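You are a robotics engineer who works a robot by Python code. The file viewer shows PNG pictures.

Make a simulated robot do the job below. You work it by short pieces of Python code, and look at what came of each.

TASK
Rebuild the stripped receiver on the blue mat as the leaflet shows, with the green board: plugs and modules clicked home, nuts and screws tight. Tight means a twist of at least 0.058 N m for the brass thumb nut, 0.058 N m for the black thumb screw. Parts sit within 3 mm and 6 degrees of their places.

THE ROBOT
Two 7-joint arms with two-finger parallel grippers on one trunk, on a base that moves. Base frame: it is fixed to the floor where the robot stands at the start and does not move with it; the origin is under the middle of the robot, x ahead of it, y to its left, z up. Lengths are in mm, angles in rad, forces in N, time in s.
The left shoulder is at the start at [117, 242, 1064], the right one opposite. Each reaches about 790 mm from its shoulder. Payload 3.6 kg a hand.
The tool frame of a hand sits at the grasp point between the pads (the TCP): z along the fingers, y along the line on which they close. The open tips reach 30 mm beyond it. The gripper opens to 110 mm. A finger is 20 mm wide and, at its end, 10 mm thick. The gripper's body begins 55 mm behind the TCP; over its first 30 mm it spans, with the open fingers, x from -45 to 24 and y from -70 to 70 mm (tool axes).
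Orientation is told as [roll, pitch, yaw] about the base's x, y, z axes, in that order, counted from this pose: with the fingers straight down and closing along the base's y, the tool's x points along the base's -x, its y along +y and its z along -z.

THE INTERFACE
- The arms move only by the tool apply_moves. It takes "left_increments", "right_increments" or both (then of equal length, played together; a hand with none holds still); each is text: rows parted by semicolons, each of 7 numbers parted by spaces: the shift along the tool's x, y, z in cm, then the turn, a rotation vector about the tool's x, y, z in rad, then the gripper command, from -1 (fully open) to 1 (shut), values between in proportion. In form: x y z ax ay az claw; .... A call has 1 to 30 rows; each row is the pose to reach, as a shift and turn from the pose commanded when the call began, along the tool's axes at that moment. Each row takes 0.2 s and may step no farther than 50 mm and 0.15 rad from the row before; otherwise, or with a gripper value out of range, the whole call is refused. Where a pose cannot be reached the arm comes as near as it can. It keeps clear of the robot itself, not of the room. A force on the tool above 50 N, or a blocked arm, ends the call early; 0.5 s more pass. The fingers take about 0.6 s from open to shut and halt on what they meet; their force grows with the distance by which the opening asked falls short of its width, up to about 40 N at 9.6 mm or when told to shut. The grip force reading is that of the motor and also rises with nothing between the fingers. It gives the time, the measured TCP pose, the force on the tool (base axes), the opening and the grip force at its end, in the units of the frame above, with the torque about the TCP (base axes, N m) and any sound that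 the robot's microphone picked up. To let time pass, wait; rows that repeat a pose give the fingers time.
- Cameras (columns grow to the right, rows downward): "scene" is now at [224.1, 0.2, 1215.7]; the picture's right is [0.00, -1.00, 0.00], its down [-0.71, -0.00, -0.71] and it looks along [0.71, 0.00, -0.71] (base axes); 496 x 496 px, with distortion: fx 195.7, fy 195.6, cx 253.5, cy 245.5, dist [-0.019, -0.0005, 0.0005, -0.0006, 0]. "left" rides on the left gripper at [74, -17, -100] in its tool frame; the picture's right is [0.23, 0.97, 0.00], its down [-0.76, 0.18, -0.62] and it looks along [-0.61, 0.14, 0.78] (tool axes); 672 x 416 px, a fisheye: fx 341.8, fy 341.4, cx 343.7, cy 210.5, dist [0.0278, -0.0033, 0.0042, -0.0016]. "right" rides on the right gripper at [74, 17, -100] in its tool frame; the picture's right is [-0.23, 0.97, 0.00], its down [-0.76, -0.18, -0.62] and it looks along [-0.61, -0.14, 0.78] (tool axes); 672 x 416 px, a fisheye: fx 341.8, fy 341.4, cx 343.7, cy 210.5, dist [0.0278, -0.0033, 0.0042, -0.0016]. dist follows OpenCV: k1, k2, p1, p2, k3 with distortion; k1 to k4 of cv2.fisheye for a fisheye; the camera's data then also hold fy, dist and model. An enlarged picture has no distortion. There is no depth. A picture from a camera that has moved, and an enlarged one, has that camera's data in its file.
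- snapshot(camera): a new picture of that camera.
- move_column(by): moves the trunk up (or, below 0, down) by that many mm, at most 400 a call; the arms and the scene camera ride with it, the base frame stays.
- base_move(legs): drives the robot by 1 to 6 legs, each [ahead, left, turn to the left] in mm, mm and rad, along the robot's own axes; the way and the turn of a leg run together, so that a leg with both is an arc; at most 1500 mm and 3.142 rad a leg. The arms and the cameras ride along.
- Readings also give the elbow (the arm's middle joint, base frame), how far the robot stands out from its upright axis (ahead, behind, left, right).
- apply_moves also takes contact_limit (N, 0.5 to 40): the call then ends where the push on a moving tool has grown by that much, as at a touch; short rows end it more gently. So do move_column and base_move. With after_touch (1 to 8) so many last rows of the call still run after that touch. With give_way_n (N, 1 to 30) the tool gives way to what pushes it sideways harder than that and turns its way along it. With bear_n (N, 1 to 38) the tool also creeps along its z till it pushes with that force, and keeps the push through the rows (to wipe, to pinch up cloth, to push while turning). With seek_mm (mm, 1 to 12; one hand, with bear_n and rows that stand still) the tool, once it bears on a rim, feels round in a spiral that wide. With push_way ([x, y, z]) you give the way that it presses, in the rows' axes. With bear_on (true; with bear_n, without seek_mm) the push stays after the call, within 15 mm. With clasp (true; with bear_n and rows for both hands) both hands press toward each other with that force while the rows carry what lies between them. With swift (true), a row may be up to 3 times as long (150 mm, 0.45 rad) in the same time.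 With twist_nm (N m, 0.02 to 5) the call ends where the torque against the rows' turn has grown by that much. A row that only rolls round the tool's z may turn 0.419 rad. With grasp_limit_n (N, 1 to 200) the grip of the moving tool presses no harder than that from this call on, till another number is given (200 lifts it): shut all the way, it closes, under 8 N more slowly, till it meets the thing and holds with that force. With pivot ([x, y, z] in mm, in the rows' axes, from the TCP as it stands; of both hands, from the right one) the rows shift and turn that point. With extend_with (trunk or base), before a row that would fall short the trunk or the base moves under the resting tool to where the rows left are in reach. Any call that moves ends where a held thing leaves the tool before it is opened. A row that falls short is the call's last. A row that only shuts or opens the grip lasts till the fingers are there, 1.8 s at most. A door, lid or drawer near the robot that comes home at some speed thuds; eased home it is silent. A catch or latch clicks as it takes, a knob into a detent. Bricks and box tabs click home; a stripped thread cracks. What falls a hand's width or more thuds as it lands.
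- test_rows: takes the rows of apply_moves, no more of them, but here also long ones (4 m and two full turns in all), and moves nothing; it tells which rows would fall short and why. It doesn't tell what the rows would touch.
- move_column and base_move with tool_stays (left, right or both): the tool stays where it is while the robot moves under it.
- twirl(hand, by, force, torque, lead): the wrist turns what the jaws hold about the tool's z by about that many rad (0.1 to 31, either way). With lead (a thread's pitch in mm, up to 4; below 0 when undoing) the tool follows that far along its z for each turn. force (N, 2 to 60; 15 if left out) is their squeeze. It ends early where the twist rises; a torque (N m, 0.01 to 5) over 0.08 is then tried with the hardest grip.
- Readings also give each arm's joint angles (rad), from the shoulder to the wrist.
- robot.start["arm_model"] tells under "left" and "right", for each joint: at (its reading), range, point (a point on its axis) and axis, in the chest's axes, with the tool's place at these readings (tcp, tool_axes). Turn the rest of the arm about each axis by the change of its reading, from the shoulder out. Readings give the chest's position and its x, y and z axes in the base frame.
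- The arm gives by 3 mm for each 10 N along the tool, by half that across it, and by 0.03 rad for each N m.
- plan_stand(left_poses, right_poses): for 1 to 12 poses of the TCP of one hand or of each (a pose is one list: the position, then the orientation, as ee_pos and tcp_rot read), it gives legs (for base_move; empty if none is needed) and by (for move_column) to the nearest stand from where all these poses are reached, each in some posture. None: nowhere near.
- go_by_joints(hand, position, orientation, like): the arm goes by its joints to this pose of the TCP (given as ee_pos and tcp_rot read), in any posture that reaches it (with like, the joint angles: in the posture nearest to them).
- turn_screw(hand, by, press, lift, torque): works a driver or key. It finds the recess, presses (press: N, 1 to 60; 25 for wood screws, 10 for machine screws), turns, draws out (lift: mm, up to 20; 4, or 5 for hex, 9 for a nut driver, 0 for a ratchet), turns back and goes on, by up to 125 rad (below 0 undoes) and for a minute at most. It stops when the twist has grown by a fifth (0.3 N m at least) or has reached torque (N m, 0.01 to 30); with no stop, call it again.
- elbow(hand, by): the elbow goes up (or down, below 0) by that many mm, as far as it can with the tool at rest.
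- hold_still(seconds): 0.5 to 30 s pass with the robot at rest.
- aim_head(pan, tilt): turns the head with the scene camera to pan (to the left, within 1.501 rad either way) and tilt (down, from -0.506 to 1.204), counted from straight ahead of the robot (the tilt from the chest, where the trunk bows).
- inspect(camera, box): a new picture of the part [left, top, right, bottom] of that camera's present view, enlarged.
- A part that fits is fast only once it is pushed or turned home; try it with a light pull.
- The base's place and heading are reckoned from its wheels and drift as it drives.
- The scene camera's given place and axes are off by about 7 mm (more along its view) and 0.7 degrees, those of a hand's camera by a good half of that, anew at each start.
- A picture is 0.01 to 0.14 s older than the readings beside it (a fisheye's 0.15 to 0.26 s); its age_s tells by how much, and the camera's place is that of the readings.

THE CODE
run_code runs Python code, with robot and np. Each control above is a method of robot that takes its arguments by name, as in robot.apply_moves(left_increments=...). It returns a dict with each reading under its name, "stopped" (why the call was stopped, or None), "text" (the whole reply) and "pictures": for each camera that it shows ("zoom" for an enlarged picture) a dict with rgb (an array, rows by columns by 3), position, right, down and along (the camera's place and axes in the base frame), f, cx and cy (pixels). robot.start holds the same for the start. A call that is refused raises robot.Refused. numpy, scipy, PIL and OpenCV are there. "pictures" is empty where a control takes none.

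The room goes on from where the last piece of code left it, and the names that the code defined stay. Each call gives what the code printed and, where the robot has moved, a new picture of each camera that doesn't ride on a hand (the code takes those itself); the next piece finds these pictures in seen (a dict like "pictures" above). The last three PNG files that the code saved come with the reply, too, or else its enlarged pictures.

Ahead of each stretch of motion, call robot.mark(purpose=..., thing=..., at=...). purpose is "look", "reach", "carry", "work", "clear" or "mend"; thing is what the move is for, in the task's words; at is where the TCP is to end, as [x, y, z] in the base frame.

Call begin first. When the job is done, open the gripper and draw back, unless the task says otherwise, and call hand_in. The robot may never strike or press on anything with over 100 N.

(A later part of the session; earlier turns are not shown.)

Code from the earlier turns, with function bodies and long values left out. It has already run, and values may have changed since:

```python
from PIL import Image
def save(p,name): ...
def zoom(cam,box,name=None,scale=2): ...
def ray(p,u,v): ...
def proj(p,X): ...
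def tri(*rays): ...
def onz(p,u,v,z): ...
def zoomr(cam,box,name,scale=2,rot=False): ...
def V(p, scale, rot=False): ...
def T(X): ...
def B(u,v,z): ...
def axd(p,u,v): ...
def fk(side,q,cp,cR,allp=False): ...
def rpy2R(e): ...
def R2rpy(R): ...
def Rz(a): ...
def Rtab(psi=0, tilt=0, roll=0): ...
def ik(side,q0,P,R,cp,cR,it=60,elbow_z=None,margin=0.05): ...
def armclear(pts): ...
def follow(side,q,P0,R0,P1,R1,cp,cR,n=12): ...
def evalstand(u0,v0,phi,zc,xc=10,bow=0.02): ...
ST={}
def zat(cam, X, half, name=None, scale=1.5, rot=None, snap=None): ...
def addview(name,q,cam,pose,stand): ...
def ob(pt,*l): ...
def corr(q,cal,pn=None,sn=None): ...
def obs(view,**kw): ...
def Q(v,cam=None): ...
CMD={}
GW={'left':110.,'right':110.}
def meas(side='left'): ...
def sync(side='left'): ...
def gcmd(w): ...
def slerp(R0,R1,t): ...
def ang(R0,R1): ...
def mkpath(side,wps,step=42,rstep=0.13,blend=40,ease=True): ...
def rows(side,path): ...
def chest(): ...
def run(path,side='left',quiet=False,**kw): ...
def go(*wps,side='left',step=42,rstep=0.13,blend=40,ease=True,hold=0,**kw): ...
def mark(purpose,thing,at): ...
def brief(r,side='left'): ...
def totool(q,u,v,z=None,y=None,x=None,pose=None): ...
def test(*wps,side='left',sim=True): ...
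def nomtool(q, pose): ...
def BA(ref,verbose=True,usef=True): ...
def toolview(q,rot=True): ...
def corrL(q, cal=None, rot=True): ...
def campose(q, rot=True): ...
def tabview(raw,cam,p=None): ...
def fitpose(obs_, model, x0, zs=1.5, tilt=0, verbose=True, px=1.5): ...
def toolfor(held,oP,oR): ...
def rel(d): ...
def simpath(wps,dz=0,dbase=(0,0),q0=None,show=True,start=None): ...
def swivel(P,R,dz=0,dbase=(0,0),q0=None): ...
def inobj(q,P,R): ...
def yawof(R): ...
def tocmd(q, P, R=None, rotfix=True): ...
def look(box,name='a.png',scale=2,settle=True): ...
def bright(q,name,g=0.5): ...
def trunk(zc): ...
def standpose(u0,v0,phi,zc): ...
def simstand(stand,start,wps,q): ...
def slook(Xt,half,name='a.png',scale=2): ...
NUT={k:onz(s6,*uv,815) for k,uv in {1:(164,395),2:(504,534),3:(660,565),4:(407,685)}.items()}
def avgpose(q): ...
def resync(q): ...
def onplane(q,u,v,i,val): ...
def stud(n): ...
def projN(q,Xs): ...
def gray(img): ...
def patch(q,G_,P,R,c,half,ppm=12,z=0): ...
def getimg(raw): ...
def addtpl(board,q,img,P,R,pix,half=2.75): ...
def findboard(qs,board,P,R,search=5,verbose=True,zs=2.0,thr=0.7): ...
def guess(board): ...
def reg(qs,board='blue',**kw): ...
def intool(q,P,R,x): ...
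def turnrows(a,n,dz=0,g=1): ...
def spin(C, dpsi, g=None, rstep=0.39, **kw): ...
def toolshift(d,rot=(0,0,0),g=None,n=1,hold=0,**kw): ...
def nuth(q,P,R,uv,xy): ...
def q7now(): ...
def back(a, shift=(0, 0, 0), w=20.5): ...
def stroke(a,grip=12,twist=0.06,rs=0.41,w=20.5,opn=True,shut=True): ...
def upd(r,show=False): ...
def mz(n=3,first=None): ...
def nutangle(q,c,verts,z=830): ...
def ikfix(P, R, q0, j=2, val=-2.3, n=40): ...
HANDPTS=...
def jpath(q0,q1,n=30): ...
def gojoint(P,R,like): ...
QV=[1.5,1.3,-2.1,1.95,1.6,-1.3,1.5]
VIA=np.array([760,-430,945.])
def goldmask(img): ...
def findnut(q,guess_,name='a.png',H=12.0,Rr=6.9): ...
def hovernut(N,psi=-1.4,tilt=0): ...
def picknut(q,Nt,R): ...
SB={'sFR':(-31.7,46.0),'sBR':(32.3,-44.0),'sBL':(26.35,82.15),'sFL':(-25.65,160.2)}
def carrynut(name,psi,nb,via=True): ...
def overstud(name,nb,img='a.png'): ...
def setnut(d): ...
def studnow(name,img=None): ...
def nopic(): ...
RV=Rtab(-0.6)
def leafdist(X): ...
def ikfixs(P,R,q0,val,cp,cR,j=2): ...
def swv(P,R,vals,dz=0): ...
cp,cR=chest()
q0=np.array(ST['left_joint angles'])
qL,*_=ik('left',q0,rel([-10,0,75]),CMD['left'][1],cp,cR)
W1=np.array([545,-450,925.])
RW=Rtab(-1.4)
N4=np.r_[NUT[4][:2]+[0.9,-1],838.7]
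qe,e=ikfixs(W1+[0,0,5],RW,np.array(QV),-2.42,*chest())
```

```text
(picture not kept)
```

```python
r=go((N4+[0,0,30],),step=30)
q,Nt=hovernut(N4)
test((Nt+[0,0,23.5],))
```

```text
t 255.1 stop: None | P [506.0, -386.6, 867.7] rpy [0.001, -0.001, -1.397] F [-0.5, -0.2, 0.8] M [-0.02, -0.02, -0.01] w 23.6 gf 0.0
   q [1.26, 0.91, -2.2, 2.45, 1.07, -1.47, 2.02] elbow [ 763. -329. 1176.] cmd [ 505.4 -387.4  868.7]
nut [ 504.33 -387.01  815.65] rms px 1.4
test: every row is in reach
 sim: err 0.0 q [1.2, 0.88, -2.21, 2.35, 1.0, -1.4, 1.99] elbow [ 757. -331. 1159.] d 285 leaflet clearance 76
at 256 s; pictures: scene, a.png
```

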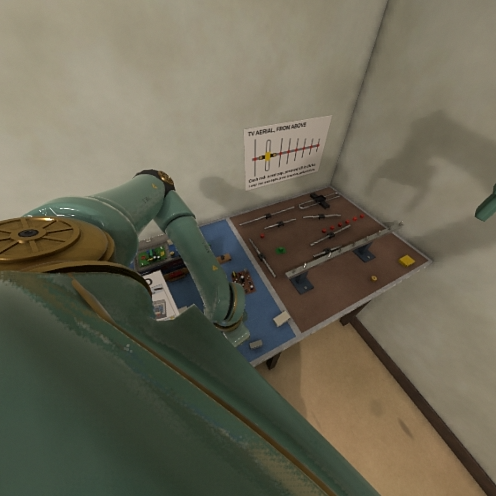

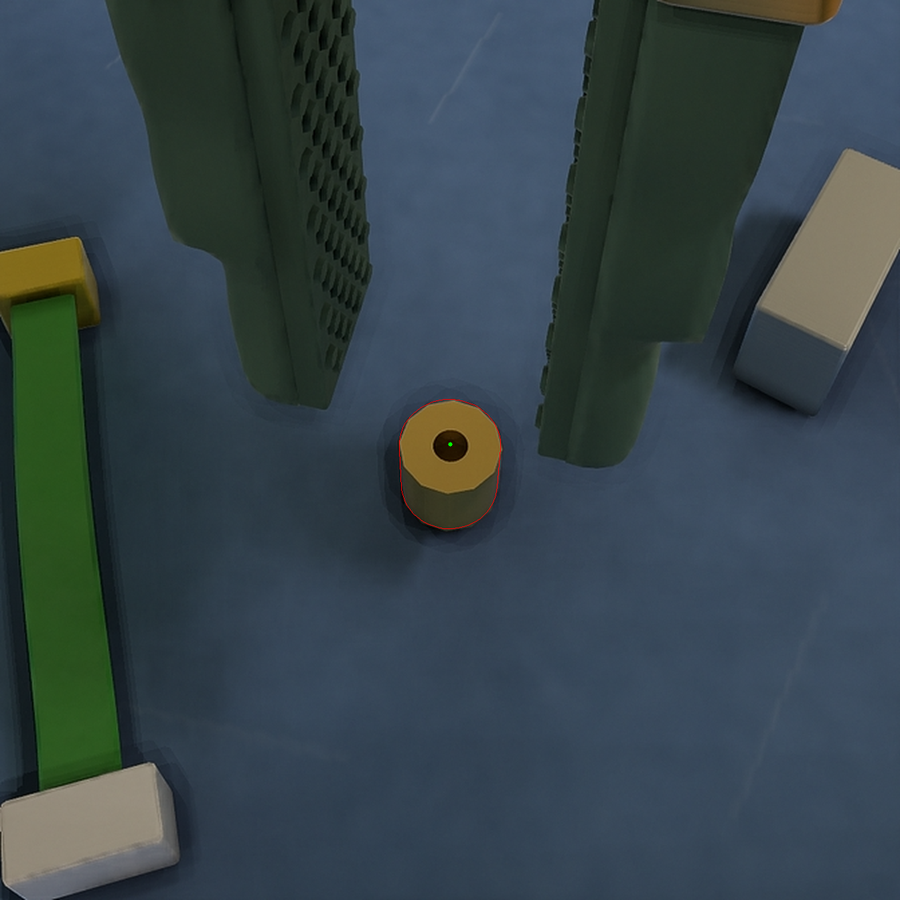

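```python
w4=look([130,0,546,416],'b.png',scale=2,settle=False)
w4r=look([150,100,370,320],None,scale=2,settle=False)
k=picknut(q,Nt,RW)
```

```text
t 258.0 stop: None | P [504.7, -387.9, 840.0] rpy [0.003, 0.0, -1.407] F [-0.3, 0.4, 0.7] M [0.03, 0.01, -0.02] w 12.2 gf 19.6
   q [1.2, 0.88, -2.2, 2.35, 1.0, -1.41, 1.98] elbow [ 760. -332. 1160.] cmd [ 505.2 -387.3  838.4]
at 258 s; pictures: scene, b.png, a.png
```

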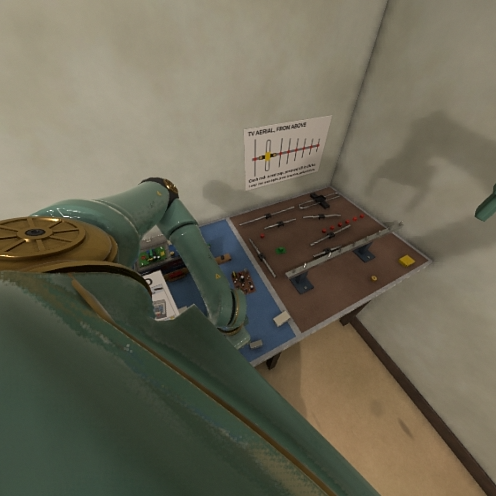

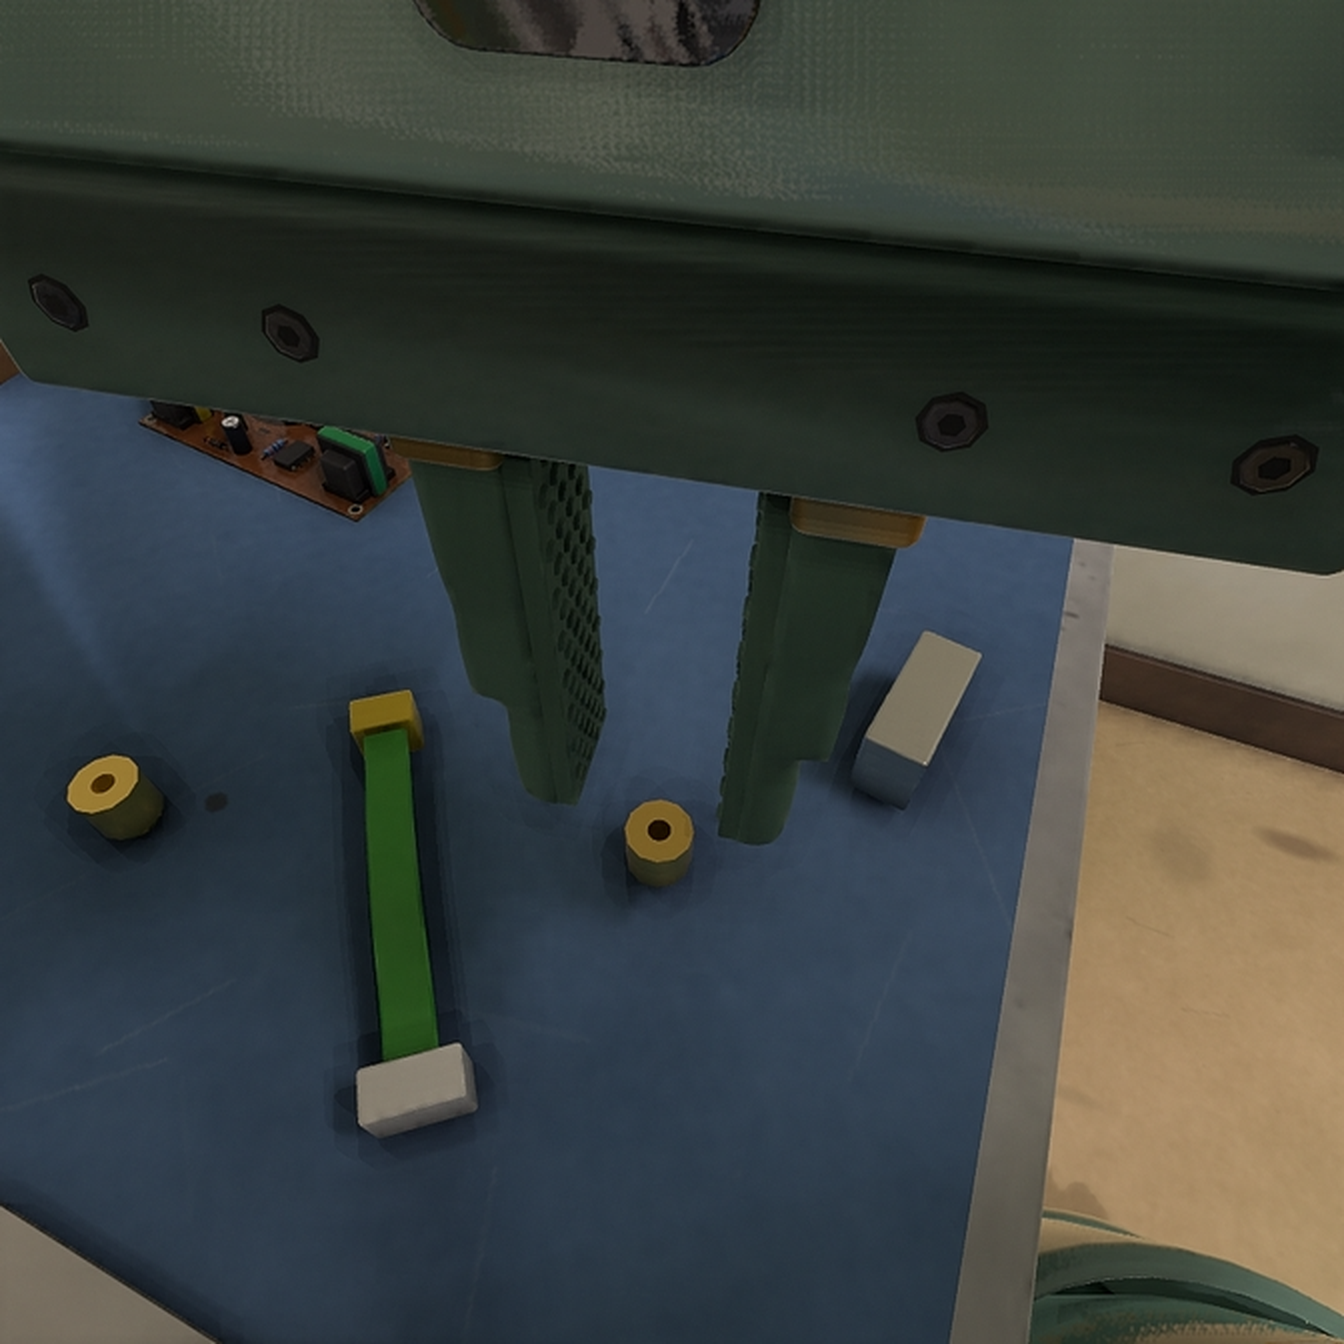

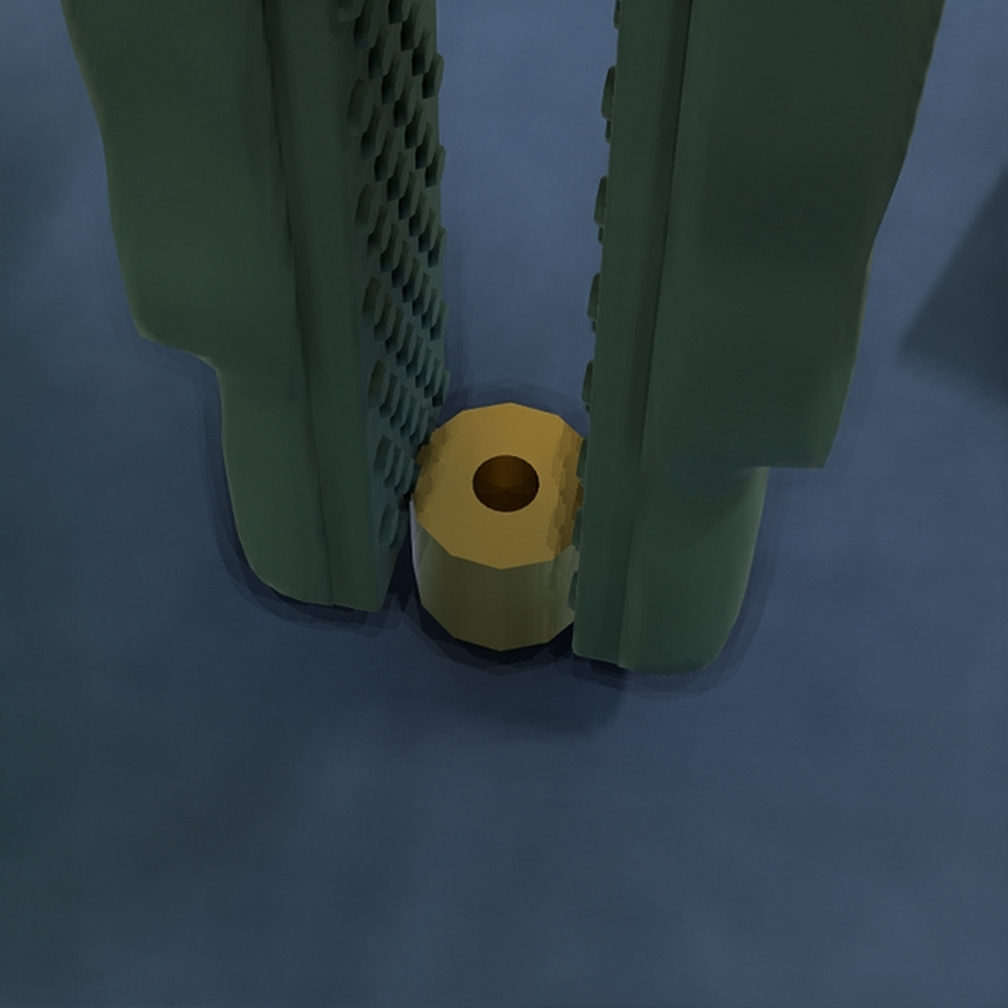

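```python
def nutin(k,uv):
    Pt,Rt=k['pose']; o,d=ray(inobj(k,Pt,Rt),*uv); a=o+d*(-o[1]/d[1]); zt=Pt[2]-815.2-(Pt[2]-k['cmd'][0][2]); b=o+d*((zt-o[2])/d[2]); print('y=0:',a,'z from table:',b); return a,b
nutin(k,(506,483))
Pt,Rt=k['pose']; x=findnut(k,Pt+Rt@[0,0,23.3],None); print(Rt.T@(x-Pt))
nb=np.array([0.0,0,23.3])
def carrynut(name,psi,nb,tilt=0):
    Pb,Rb_=guess('blue'); tip=Pb+Rb_@np.r_[SB[name],7.6]; Rn=Rtab(psi,tilt)
    tP=tip+[0,0,6]-Rn@nb+[0,0,14.45]
    ps0=np.arctan2(CMD['left'][1][0,1]*-1,CMD['left'][1][1,1]); 
    w=[(rel([5,-12,50]),),((590,-450,905),Rtab(ps0+0.1*(psi-ps0),tilt)),((740,-420,915),Rtab(ps0+0.5*(psi-ps0),tilt)),(tP+[-60,-20,50],Rtab(ps0+0.92*(psi-ps0),tilt)),(tP+[-3,0,38],Rn),(tP,)]
    test(*w); return w,tP
w,tP=carrynut('sBL',1.45,nb); print(tP)
p=mkpath('left',w); print(len(p),min(min(leafdist(P+R@h) for h in HANDPTS) for P,R,g in p))
```

```text
y=0: [ 0.43 -0.   24.9 ] z from table: [ 1.47 -0.22 23.2 ]
nut [ 505.65 -388.53  815.17] rms px 6.0
[ 0.08  0.22 25.4 ]
test: every row is in reach
 sim: err 0.0 q [1.53, 1.59, -2.28, 1.23, 2.17, -0.94, 2.39] elbow [ 776. -138. 1250.] d 524 leaflet clearance 85
[ 957.65 -254.46  867.05]
25 71.2270131723925
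at 258 s; pictures: scene
```

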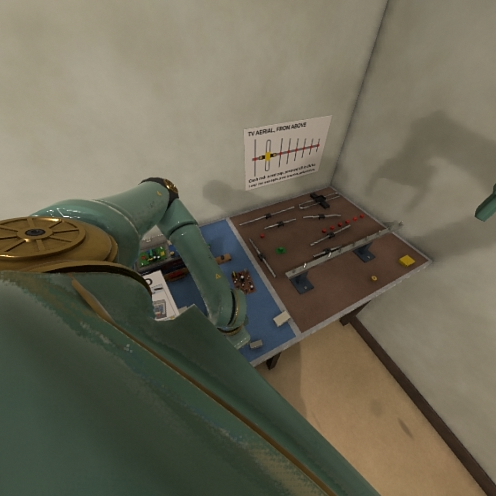

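```python
nb=np.array([0.9,0,24.0])
w,tP=carrynut('sBL',1.45,nb)
w[-1]=(tP+[0,0,3],)
mark('carry','brass thumb nut',tP-[0,0,10.5])
r=go(*w)
q,d=overstud('sBL',nb)
```

```text
test: every row is in reach
 sim: err 0.0 q [1.53, 1.59, -2.28, 1.23, 2.17, -0.94, 2.39] elbow [ 775. -137. 1250.] d 524 leaflet clearance 85
t 263.5 stop: None | P [959.0, -257.2, 871.2] rpy [-0.003, -0.001, 1.444] F [-0.3, 0.3, -0.1] M [0.02, 0.02, 0.0] w 12.2 gf 19.6
   q [1.45, 1.62, -2.15, 1.26, 2.13, -0.97, 2.42] elbow [ 777. -131. 1248.] cmd [ 957.8 -253.6  870.8]
blue n 11 [929.68, -337.82, 816.12] yaw -0.0099 tilt [-0.1  0.1] rms 0.10
green n 3 [931.7, -216.52, 816.31] yaw -0.0110 tilt [-0.  0.] rms 0.08
offset to tip [-1.67  0.95 -9.21] tool tilt [ 1.8 -0.2] blue [ 929.56 -337.96  816.32] -0.011
at 264 s; pictures: scene, a.png
```

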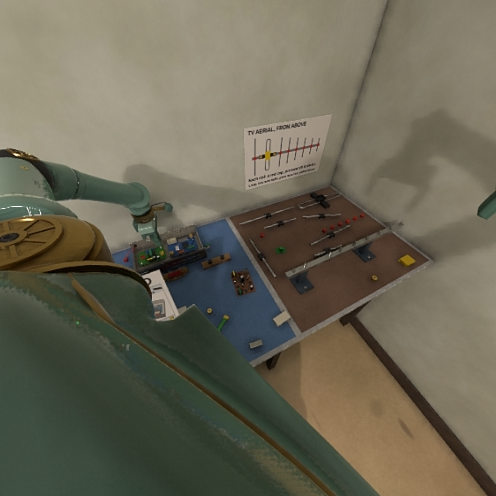

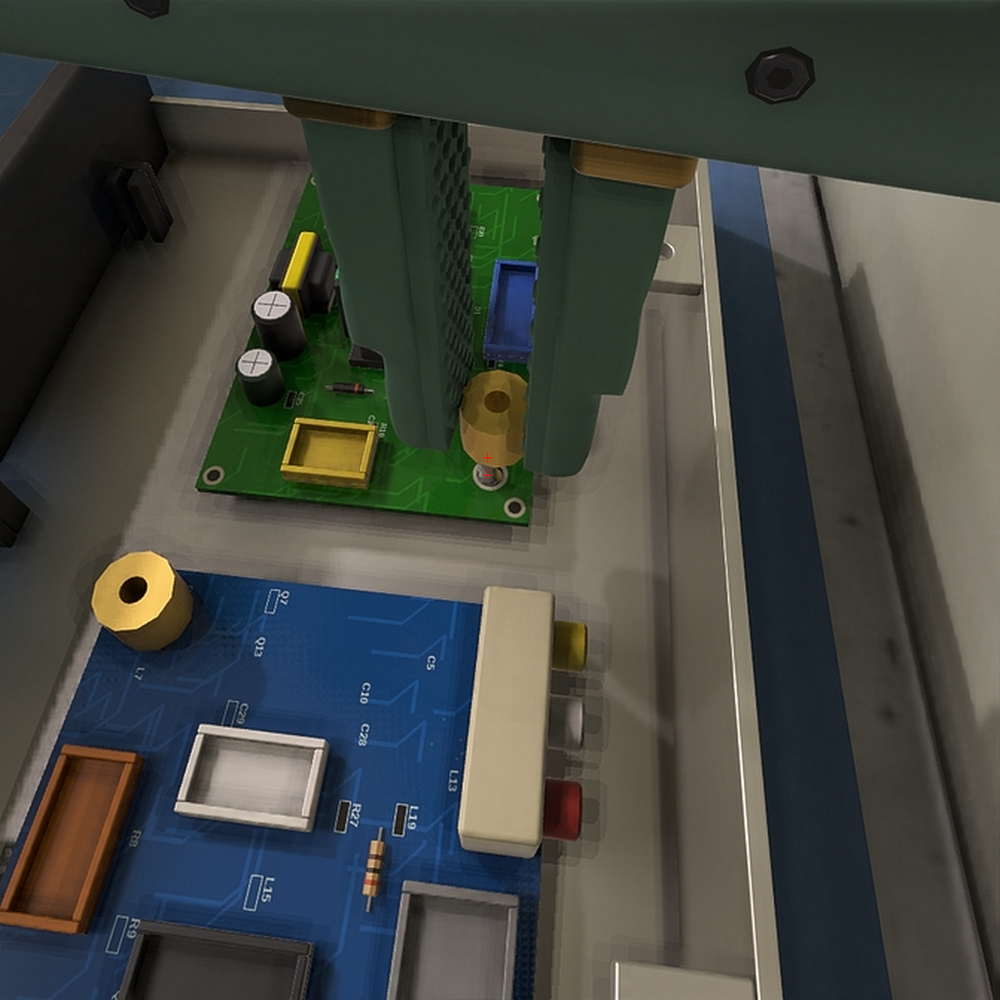

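```python
Pb,Rb=findboard([q],'blue',*guess('blue')); s1=q; s1b=(Pb,Rb)
qo=inobj(q,Pb,Rb); f=q['img'].shape[0]/1000
def onzz(qo,uv,z): o,dd=ray(qo,*uv); return o+dd*(z-o[2])/dd[2]
for nm,uv,z in (('tabR corner',(613,962),35.8),('tabR back',(756,972),35.8),('tabL near back',(700,285),35.8),('tabL far back',(697,227),35.8),('tabL hole',(664,251),35.8),('yel',(293,417),4.2),('yel',(377,423),4.2),('yel',(370,478),4.2),('yel',(281,471),4.2),('blue',(491,259),4.2),('blue',(484,355),4.2)):
    print(nm,onzz(qo,np.array(uv)*f,z).round(1))
r=setnut(d)
```

```text
blue n 11 [929.68, -337.82, 816.12] yaw -0.0099 tilt [-0.1  0.1] rms 0.10
tabR corner [49.4  4.5 35.8]
tabR back [65.7  5.5 35.8]
tabL near back [ 64.8 108.9  35.8]
tabL far back [ 65.  124.6  35.8]
tabL hole [ 58.1 117.1  35.8]
yel [-16.7  88.8   4.2]
yel [ 1.6 89.4  4.2]
yel [ 2.7 76.5  4.2]
yel [-15.9  76.    4.2]
blue [ 20.9 139.3   4.2]
blue [ 22.5 109.8   4.2]
t 265.9 stop: stopped in row 7 (left hand): the force on the tool changed by as much as was asked; the commanded pose now lies on the row's line, as far along as the tool got | P [955.7, -256.0, 858.9] rpy [-0.001, -0.001, 1.443] F [-1.6, -0.6, -0.7] M [0.04, 0.03, 0.0] w 12.2 gf 19.2
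   q [1.42, 1.58, -2.18, 1.23, 2.17, -0.91, 2.38] elbow [ 776. -144. 1248.] cmd [ 955.7 -256.   858.9]
   > stopped in row 7 (left hand): the force on the tool changed by as much as was asked; the commanded pose now lies on the row's line, as far along as the tool got
at 266 s; pictures: scene
```

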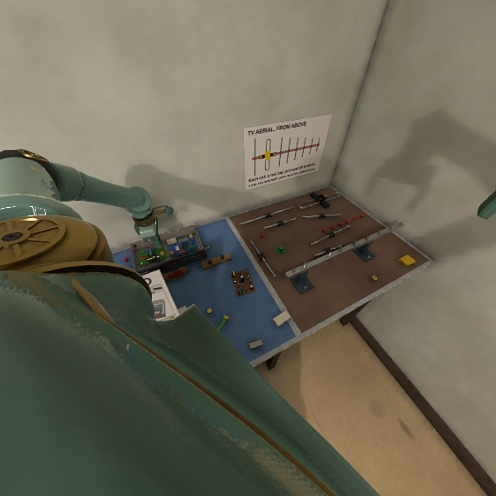

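```python
upd(robot.hold_still(seconds=0.5)); q,t,best=studnow('sBL',None); print('entry',nb[2]+14.45-t[2], ST['left_ft_force'])
k=look([270,110,410,250],'a.png',scale=1.5,settle=False)
```

```text
stud tip in tool [ 0.78 -0.08 34.55] blue [ 930.25 -336.55  816.53] -0.0097 q7 2.384
entry 3.9033921473841318 [-2.1, -0.5, -1.1]
at 266 s; pictures: scene, a.png
```

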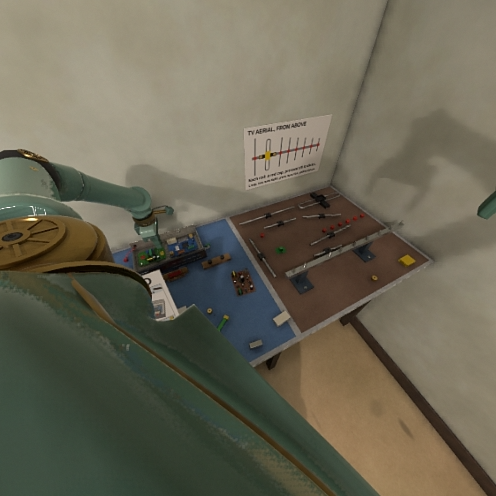

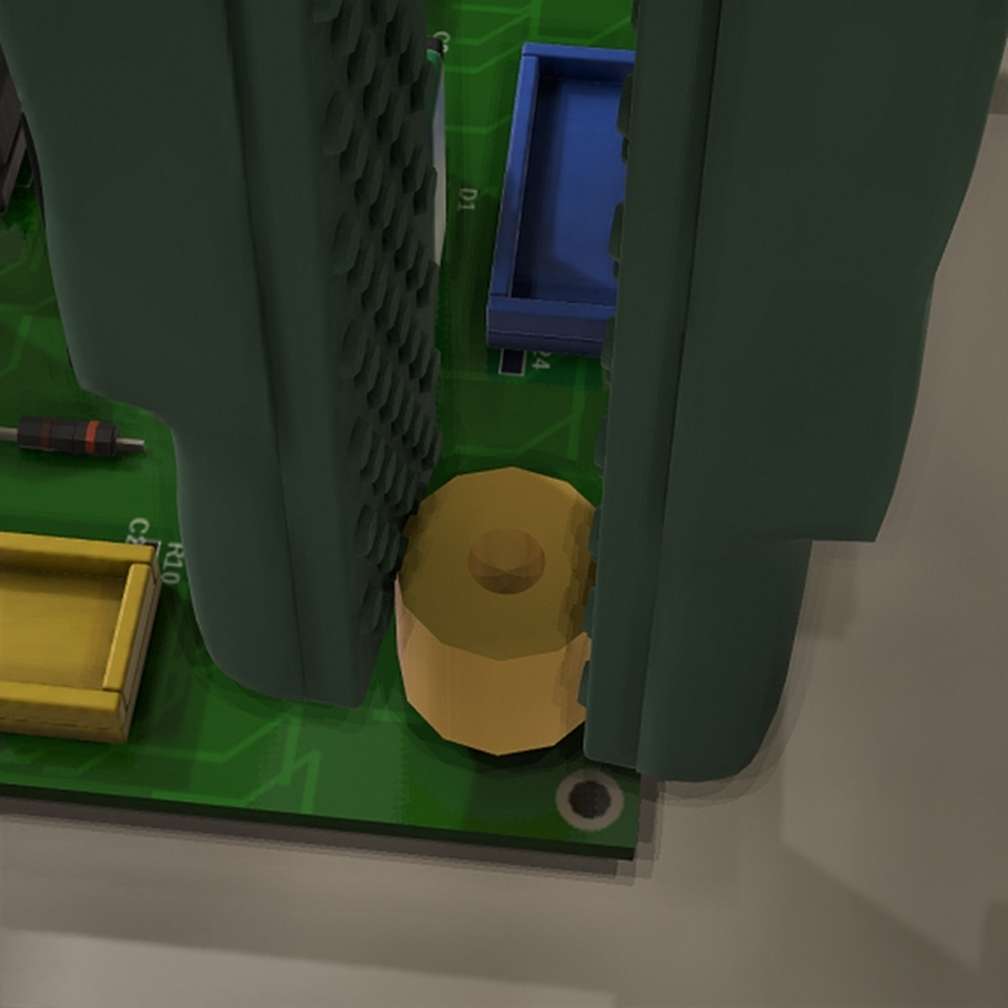

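```python
def turnabout(a,n,c,dz=0,g=1):
    c=np.r_[c[:2],0]; return '; '.join('%.4f %.4f %.4f 0 0 %.4f %.3f'%(*((c-Rz(a*k/n)@c+[0,0,dz*k/n])/10),a*k/n,g) for k in range(1,n+1))
mark('work','brass thumb nut',CMD['left'][0]-[0,0,3])
r=upd(robot.apply_moves(left_increments=turnabout(3.6,12,(0.7,0),0.4),bear_n=2.5,twist_nm=0.11)); sync(); GW['left']=0; brief(r)
upd(robot.hold_still(seconds=0.5)); q,t,best=studnow('sBL','a.png'); print('entry',nb[2]+14.45-t[2], ST['left_ft_force'])
```

```text
t 269.3 stop: None | P [955.7, -256.5, 858.4] rpy [-0.002, 0.002, -2.15] F [0.3, 0.9, 1.3] M [0.01, 0.02, 0.01] w 12.2 gf 20.2
   q [1.21, 1.58, -1.98, 1.23, 2.18, -0.91, -1.22] elbow [ 776. -145. 1245.] cmd [ 955.7 -256.5  858.4]
stud tip in tool [ 0.83 -0.15 34.24] blue [ 928.98 -338.35  815.54] -0.0091 q7 -1.213
entry 4.207745136954273 [-1.0, 0.0, 0.9]
at 270 s; pictures: scene, a.png
```

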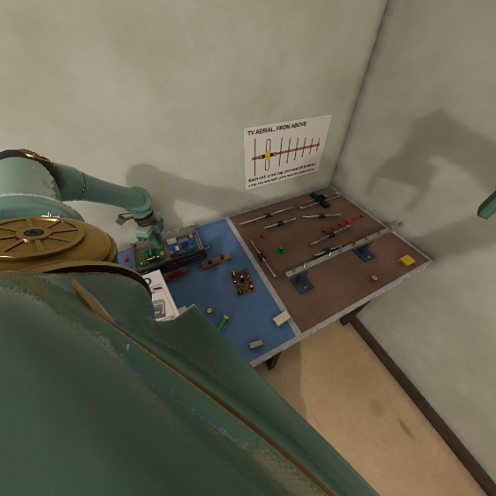

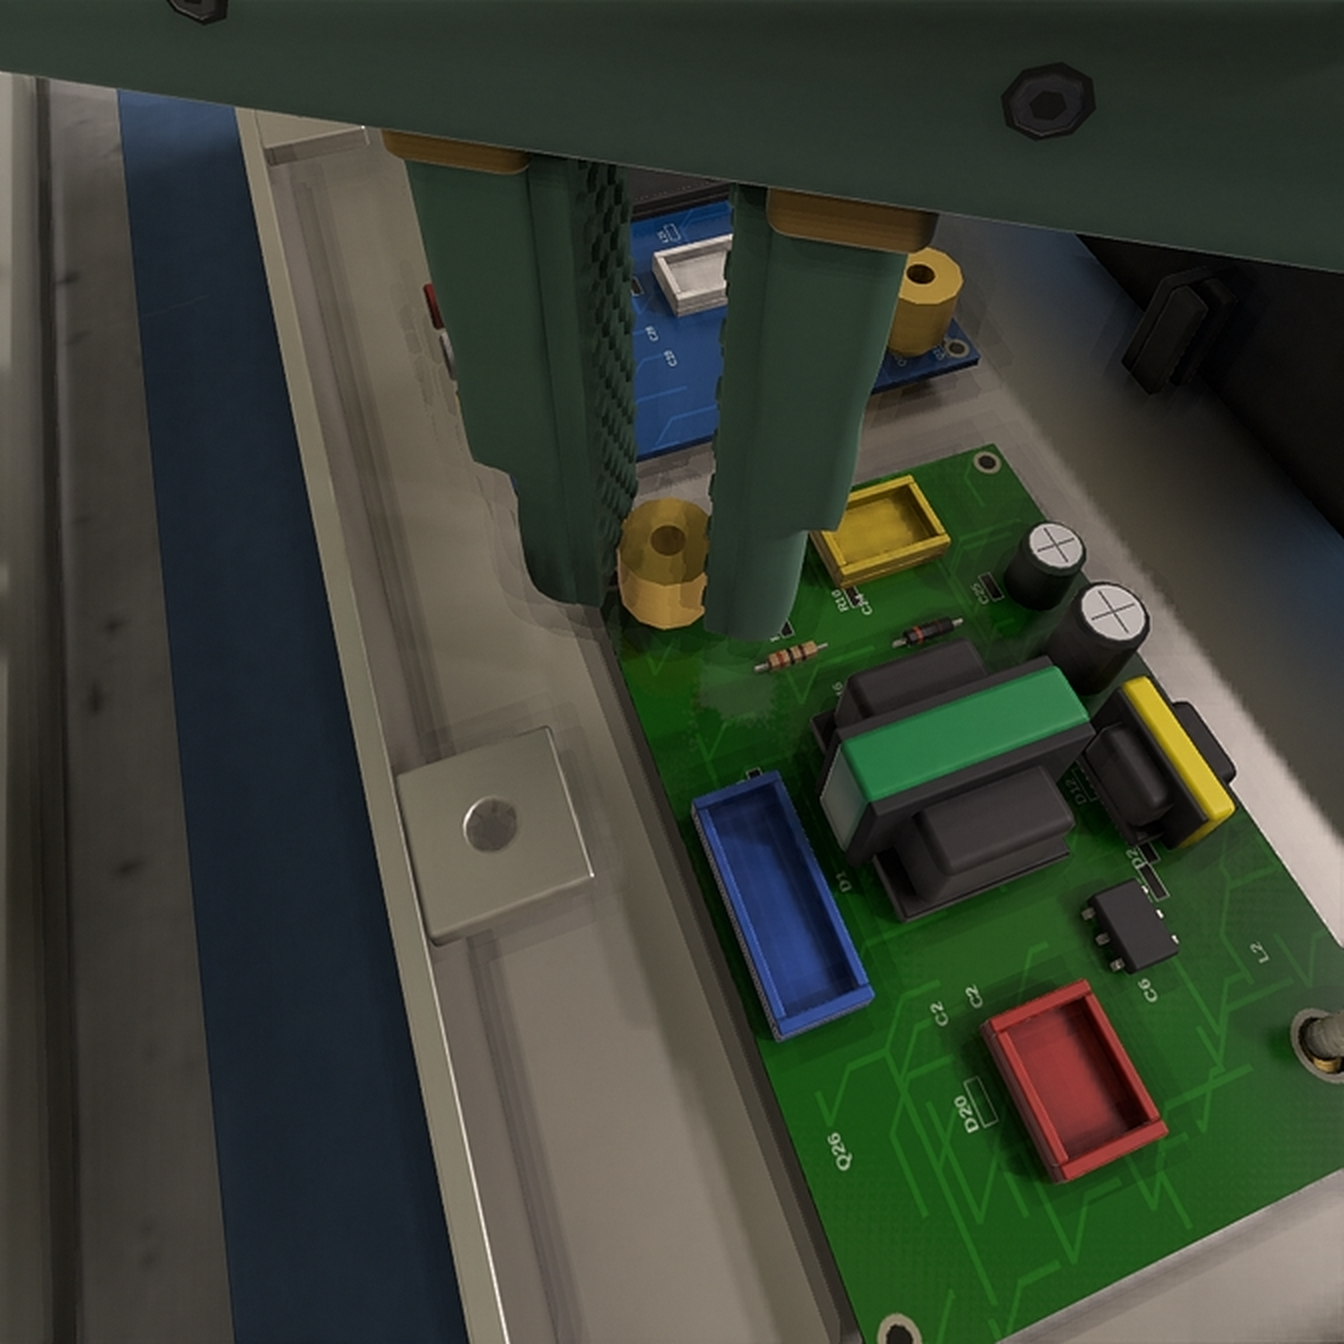

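```python
s2=q; s2b=best; s2g=findboard([s2],'green',*guess('green'))
s2w=look([100,0,516,416],None,scale=2,settle=False)
qo=inobj(s2,*s2g)
for nm,pts in (('blue',[(692,801),(778,770),(872,987),(779,1027)]),('red',[(981,1022),(1087,981),(1168,1129),(1061,1174)]),('yel',[(912,476),(949,536),(840,575)])):
    X=np.array([onzz(qo,np.array(p),4.2) for p in pts]); print(nm,X[:,:2].round(1).tolist(),X.mean(0).round(2))
r=toolshift((0,0,0),g=20.5)
r=back(3.6,(0.8,-0.15,0.8))
for i in range(3):
    r=stroke(3.6,grip=20,twist=0.11)
    if r['stopped']: break
    r=back(3.6)
brief(r)
upd(robot.hold_still(seconds=0.5))
q,t,best=studnow('sBL','a.png')
```

```text
green n 8 [930.88, -216.91, 815.54] yaw -0.0091 tilt [-0.   0.1] rms 0.10
blue [[33.0, -9.7], [21.1, -9.7], [21.1, 17.0], [32.7, 17.1]] [26.98  3.68  4.2 ]
red [[11.2, 24.2], [-2.4, 24.6], [-2.5, 39.7], [10.4, 39.3]] [ 4.17 31.95  4.2 ]
yel [[-17.1, -45.2], [-17.1, -33.6], [1.1, -33.0]] [-11.01 -37.23   4.2 ]
t 270.6 stop: None | P [957.9, -256.6, 858.1] rpy [-0.002, 0.003, -2.15] F [0.6, 0.5, -0.1] M [0.01, 0.04, -0.02] w 22.7 gf 0.0
   q [1.21, 1.57, -1.98, 1.23, 2.19, -0.91, -1.22] elbow [ 776. -145. 1245.] cmd [ 955.7 -256.5  858.4]
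stroke t 276.0 turned 3.61 Mz -0.04 F [-0.1, 0.6, -0.1] w 20.2 None
stroke t 281.2 turned 3.61 Mz 0.0 F [-0.2, 0.9, 0.3] w 20.3 None
stroke t 286.2 turned 3.61 Mz -0.02 F [0.0, 0.6, 0.4] w 20.2 None
t 288.5 stop: None | P [956.5, -256.5, 855.1] rpy [-0.001, 0.0, 1.454] F [1.2, 0.2, -0.7] M [0.0, 0.0, 0.01] w 20.2 gf 0.1
   q [0.35, 1.57, -1.14, 1.22, 2.19, -0.9, 2.38] elbow [ 781. -146. 1243.] cmd [ 956.  -255.7  856.4]
stud tip in tool [-0.43  0.18 31.6 ] blue [ 929.13 -335.53  816.  ] -0.0096 q7 2.372
at 289 s; pictures: scene, a.png
```

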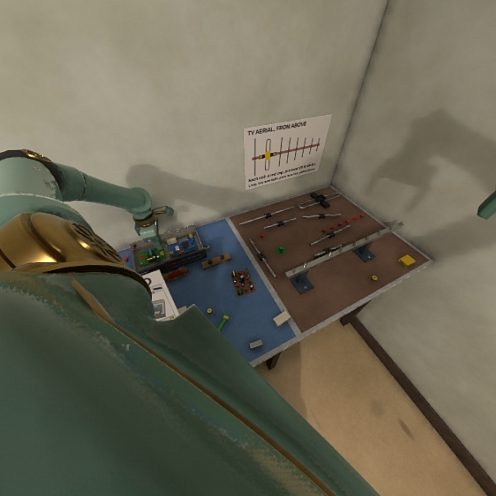

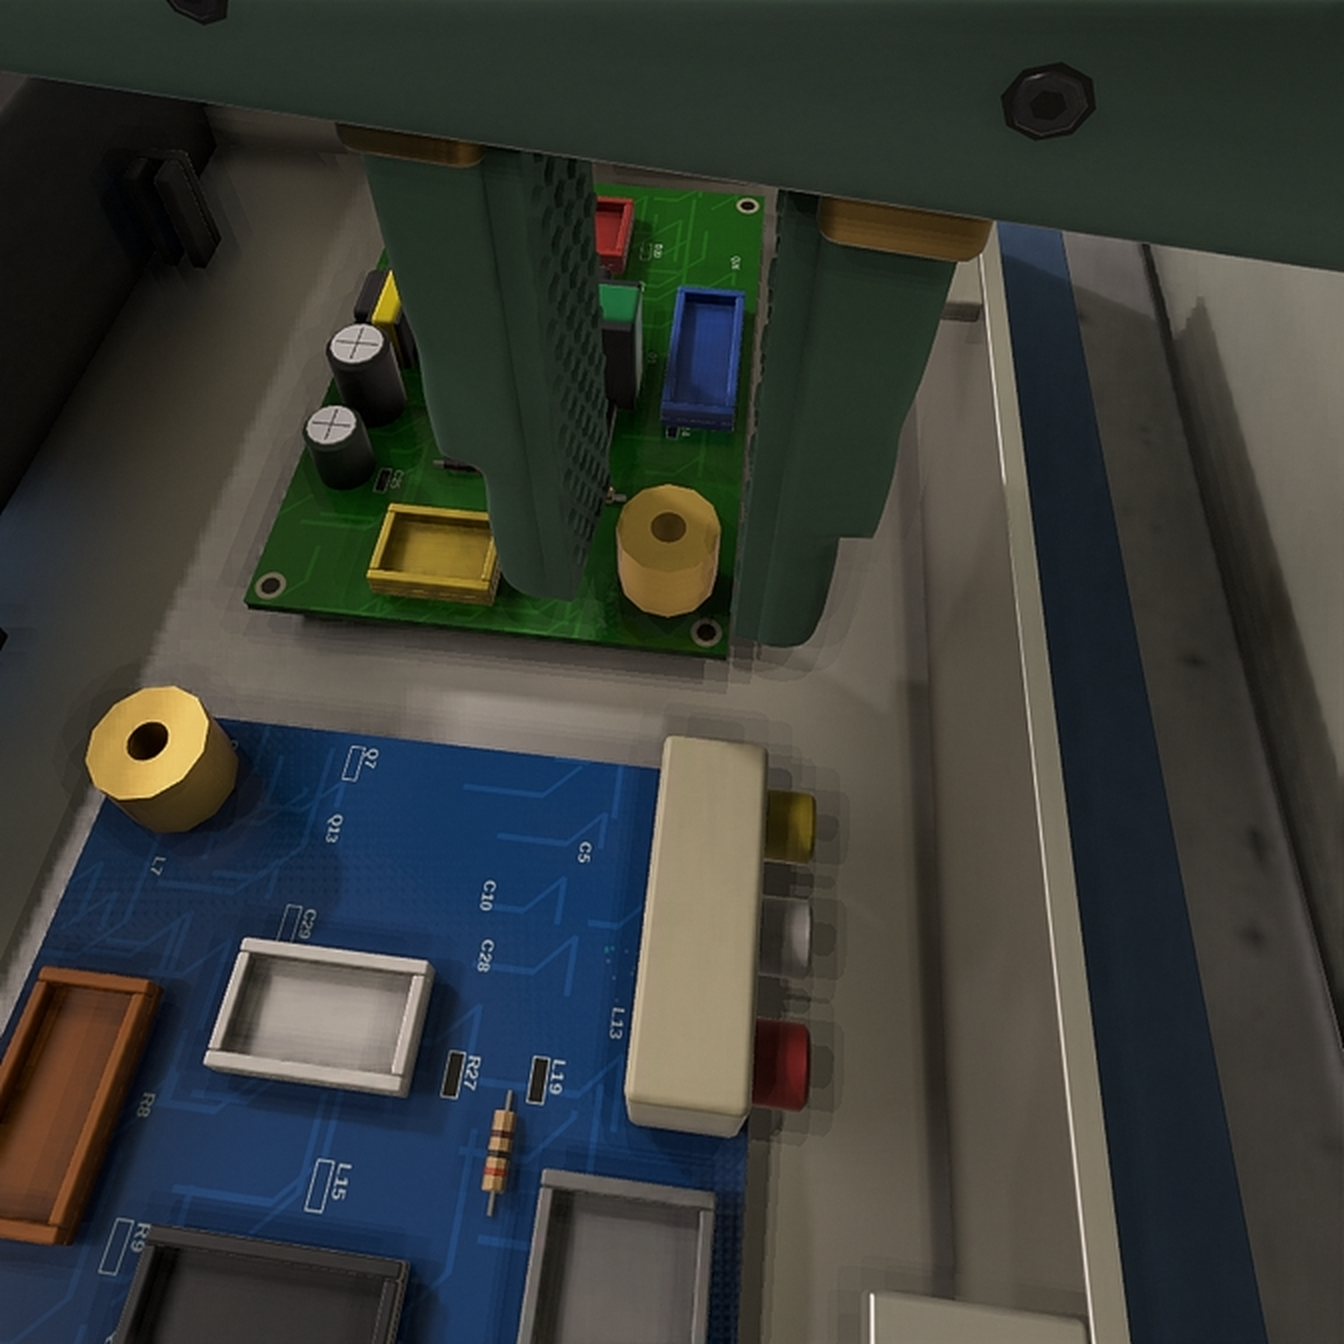

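```python
s3=q; s3b=best
h=nuth(q,*best,(668,526),SB['sBL']); print('nut top above board',h, 'remaining rad',(h[0]-14.45)/0.7*2*np.pi, 'nut1 top',nuth(q,*best,(148,741),SB['sFR']))
for i in range(3):
    r=stroke(3.6,grip=20,twist=0.11)
    if r['stopped']: break
    r=back(3.6 if i<2 else 3.3)
brief(r)
upd(robot.hold_still(seconds=0.5))
q,t,best=studnow('sBL','a.png')
```

```text
nut top above board (np.float64(16.033302275474682), np.float64(0.03411339633438459)) remaining rad 14.211687991552191 nut1 top (np.float64(14.358952042074606), np.float64(0.019843254321825803))
stroke t 292.0 turned 3.61 Mz 0.0 F [-0.4, -0.3, 0.4] w 20.1 None
stroke t 297.1 turned 3.61 Mz -0.03 F [-0.4, 0.0, 0.1] w 20.9 None
stroke t 302.2 turned 3.60 Mz -0.01 F [0.2, -0.3, -0.4] w 20.2 None
t 304.8 stop: None | P [957.7, -256.1, 854.6] rpy [-0.001, 0.0, 1.15] F [0.9, 0.6, 0.3] M [-0.04, -0.03, 0.01] w 20.2 gf 0.1
   q [0.1, 1.57, -0.89, 1.22, 2.19, -0.89, 2.07] elbow [ 779. -145. 1244.] cmd [ 956.  -255.7  855.2]
stud tip in tool [ 0.38 -0.09 30.05] blue [ 928.87 -337.72  817.08] -0.0104 q7 2.07
at 305 s; pictures: scene, a.png
```

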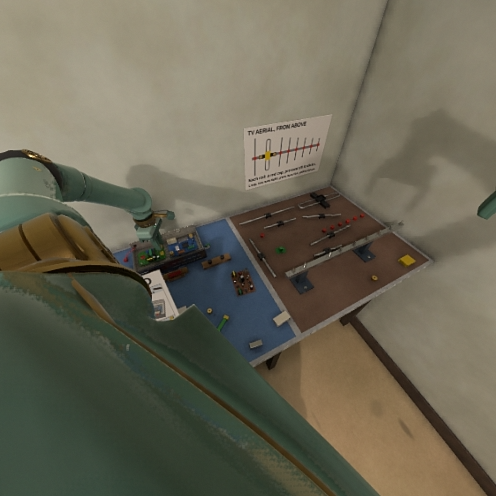

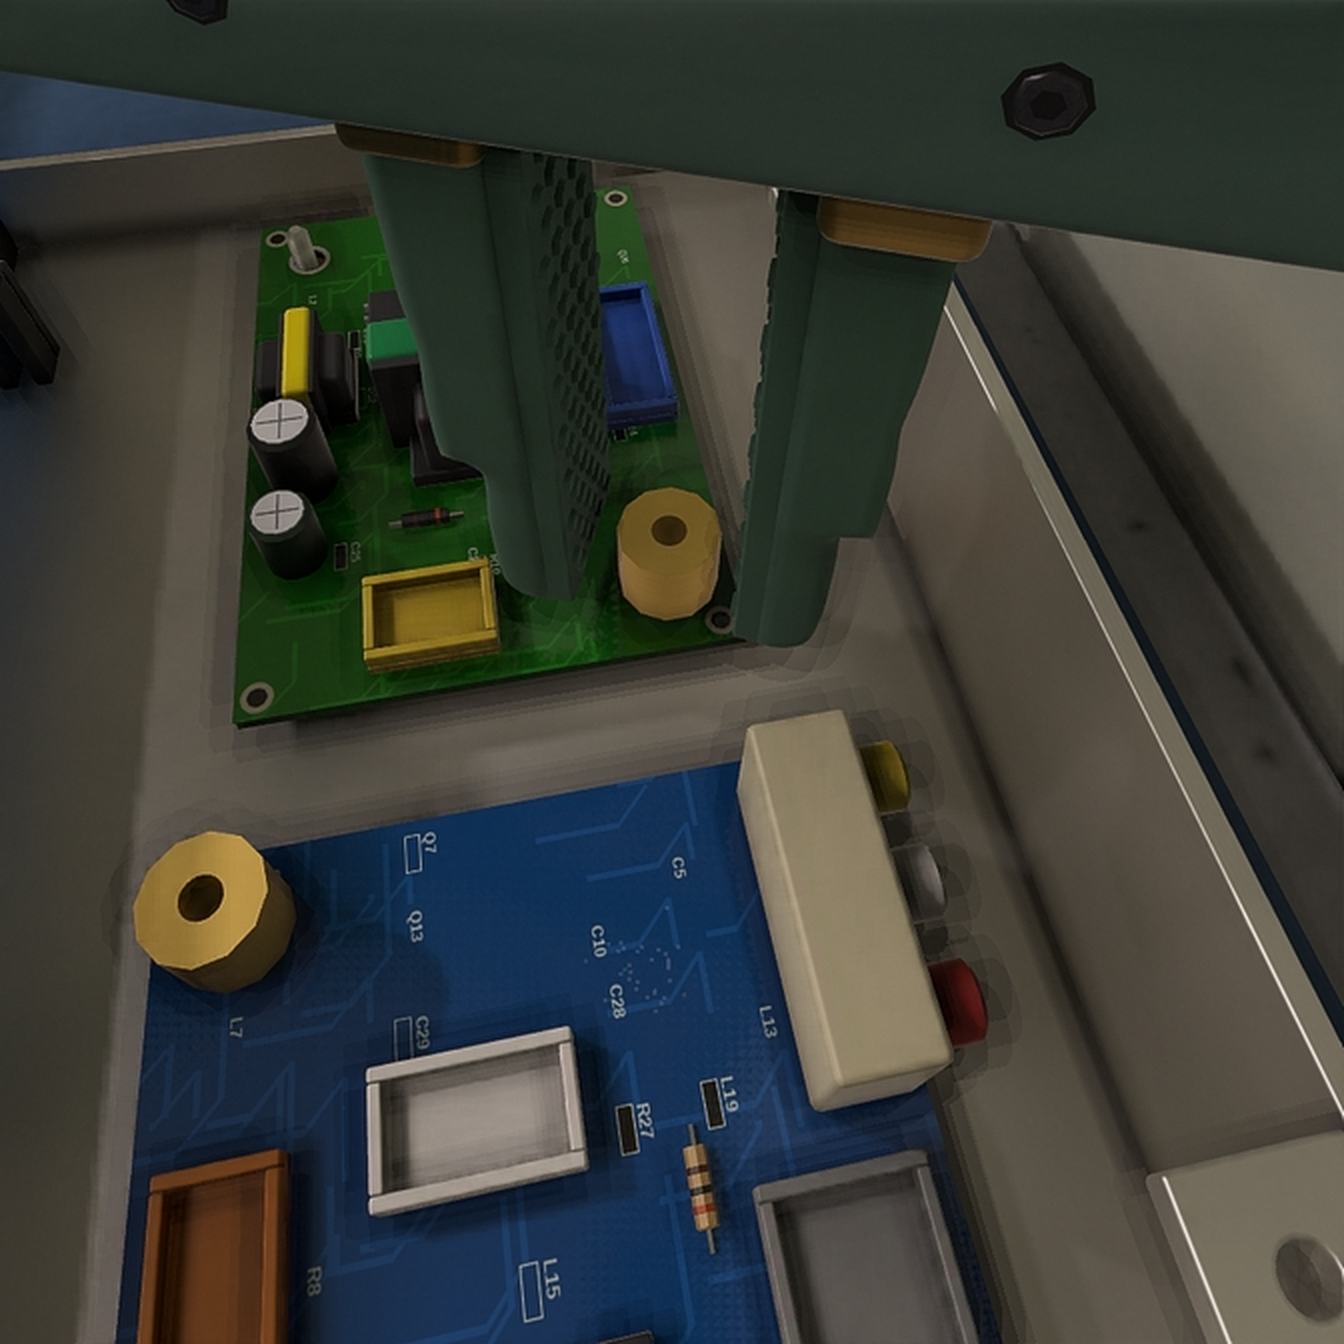

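```python
s4=q; s4b=best
h=nuth(q,*best,(669,530),SB['sBL']); print('nut top above board',h, 'remaining rad',(h[0]-14.45)/0.7*2*np.pi)
r=upd(robot.twirl(hand='left',by=2.8,force=25,torque=0.09,lead=0.7)); sync(); GW['left']=r['left_gripper_width']; brief(r); nopic()
```

```text
nut top above board (np.float64(14.829930898013188), np.float64(0.06283448017035452)) remaining rad 3.4102517659143072
t 318.7 stop: the twist at the wrist rose to the torque asked for | P [957.4, -256.0, 854.9] rpy [-0.002, -0.005, 0.117] F [0.9, 0.1, -0.3] M [0.0, 0.01, -0.03] w 21.4 gf 0.1
   q [0.07, 1.57, -0.87, 1.22, 2.19, -0.88, 1.04] elbow [ 778. -145. 1245.] cmd [ 957.4 -256.   854.9]
   > fingers rolled: 2.077
   > strokes: 3
   > stopped: the twist at the wrist rose to the torque asked for
at 319 s; pictures: scene, n.png
```

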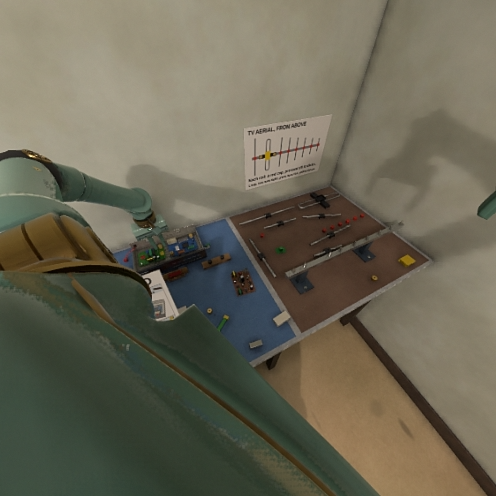

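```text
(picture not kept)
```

```python
s5=look([200,0,616,416],'a.png',scale=2,settle=False)
s5b=findboard([s5],'green',*guess('green'))
Image.fromarray(s2w['img']).save('b.png')
```

```text
green n 11 [931.29, -216.56, 816.92] yaw -0.0111 tilt [0.2 0. ] rms 0.08
at 319 s; pictures: a.png, b.png
```

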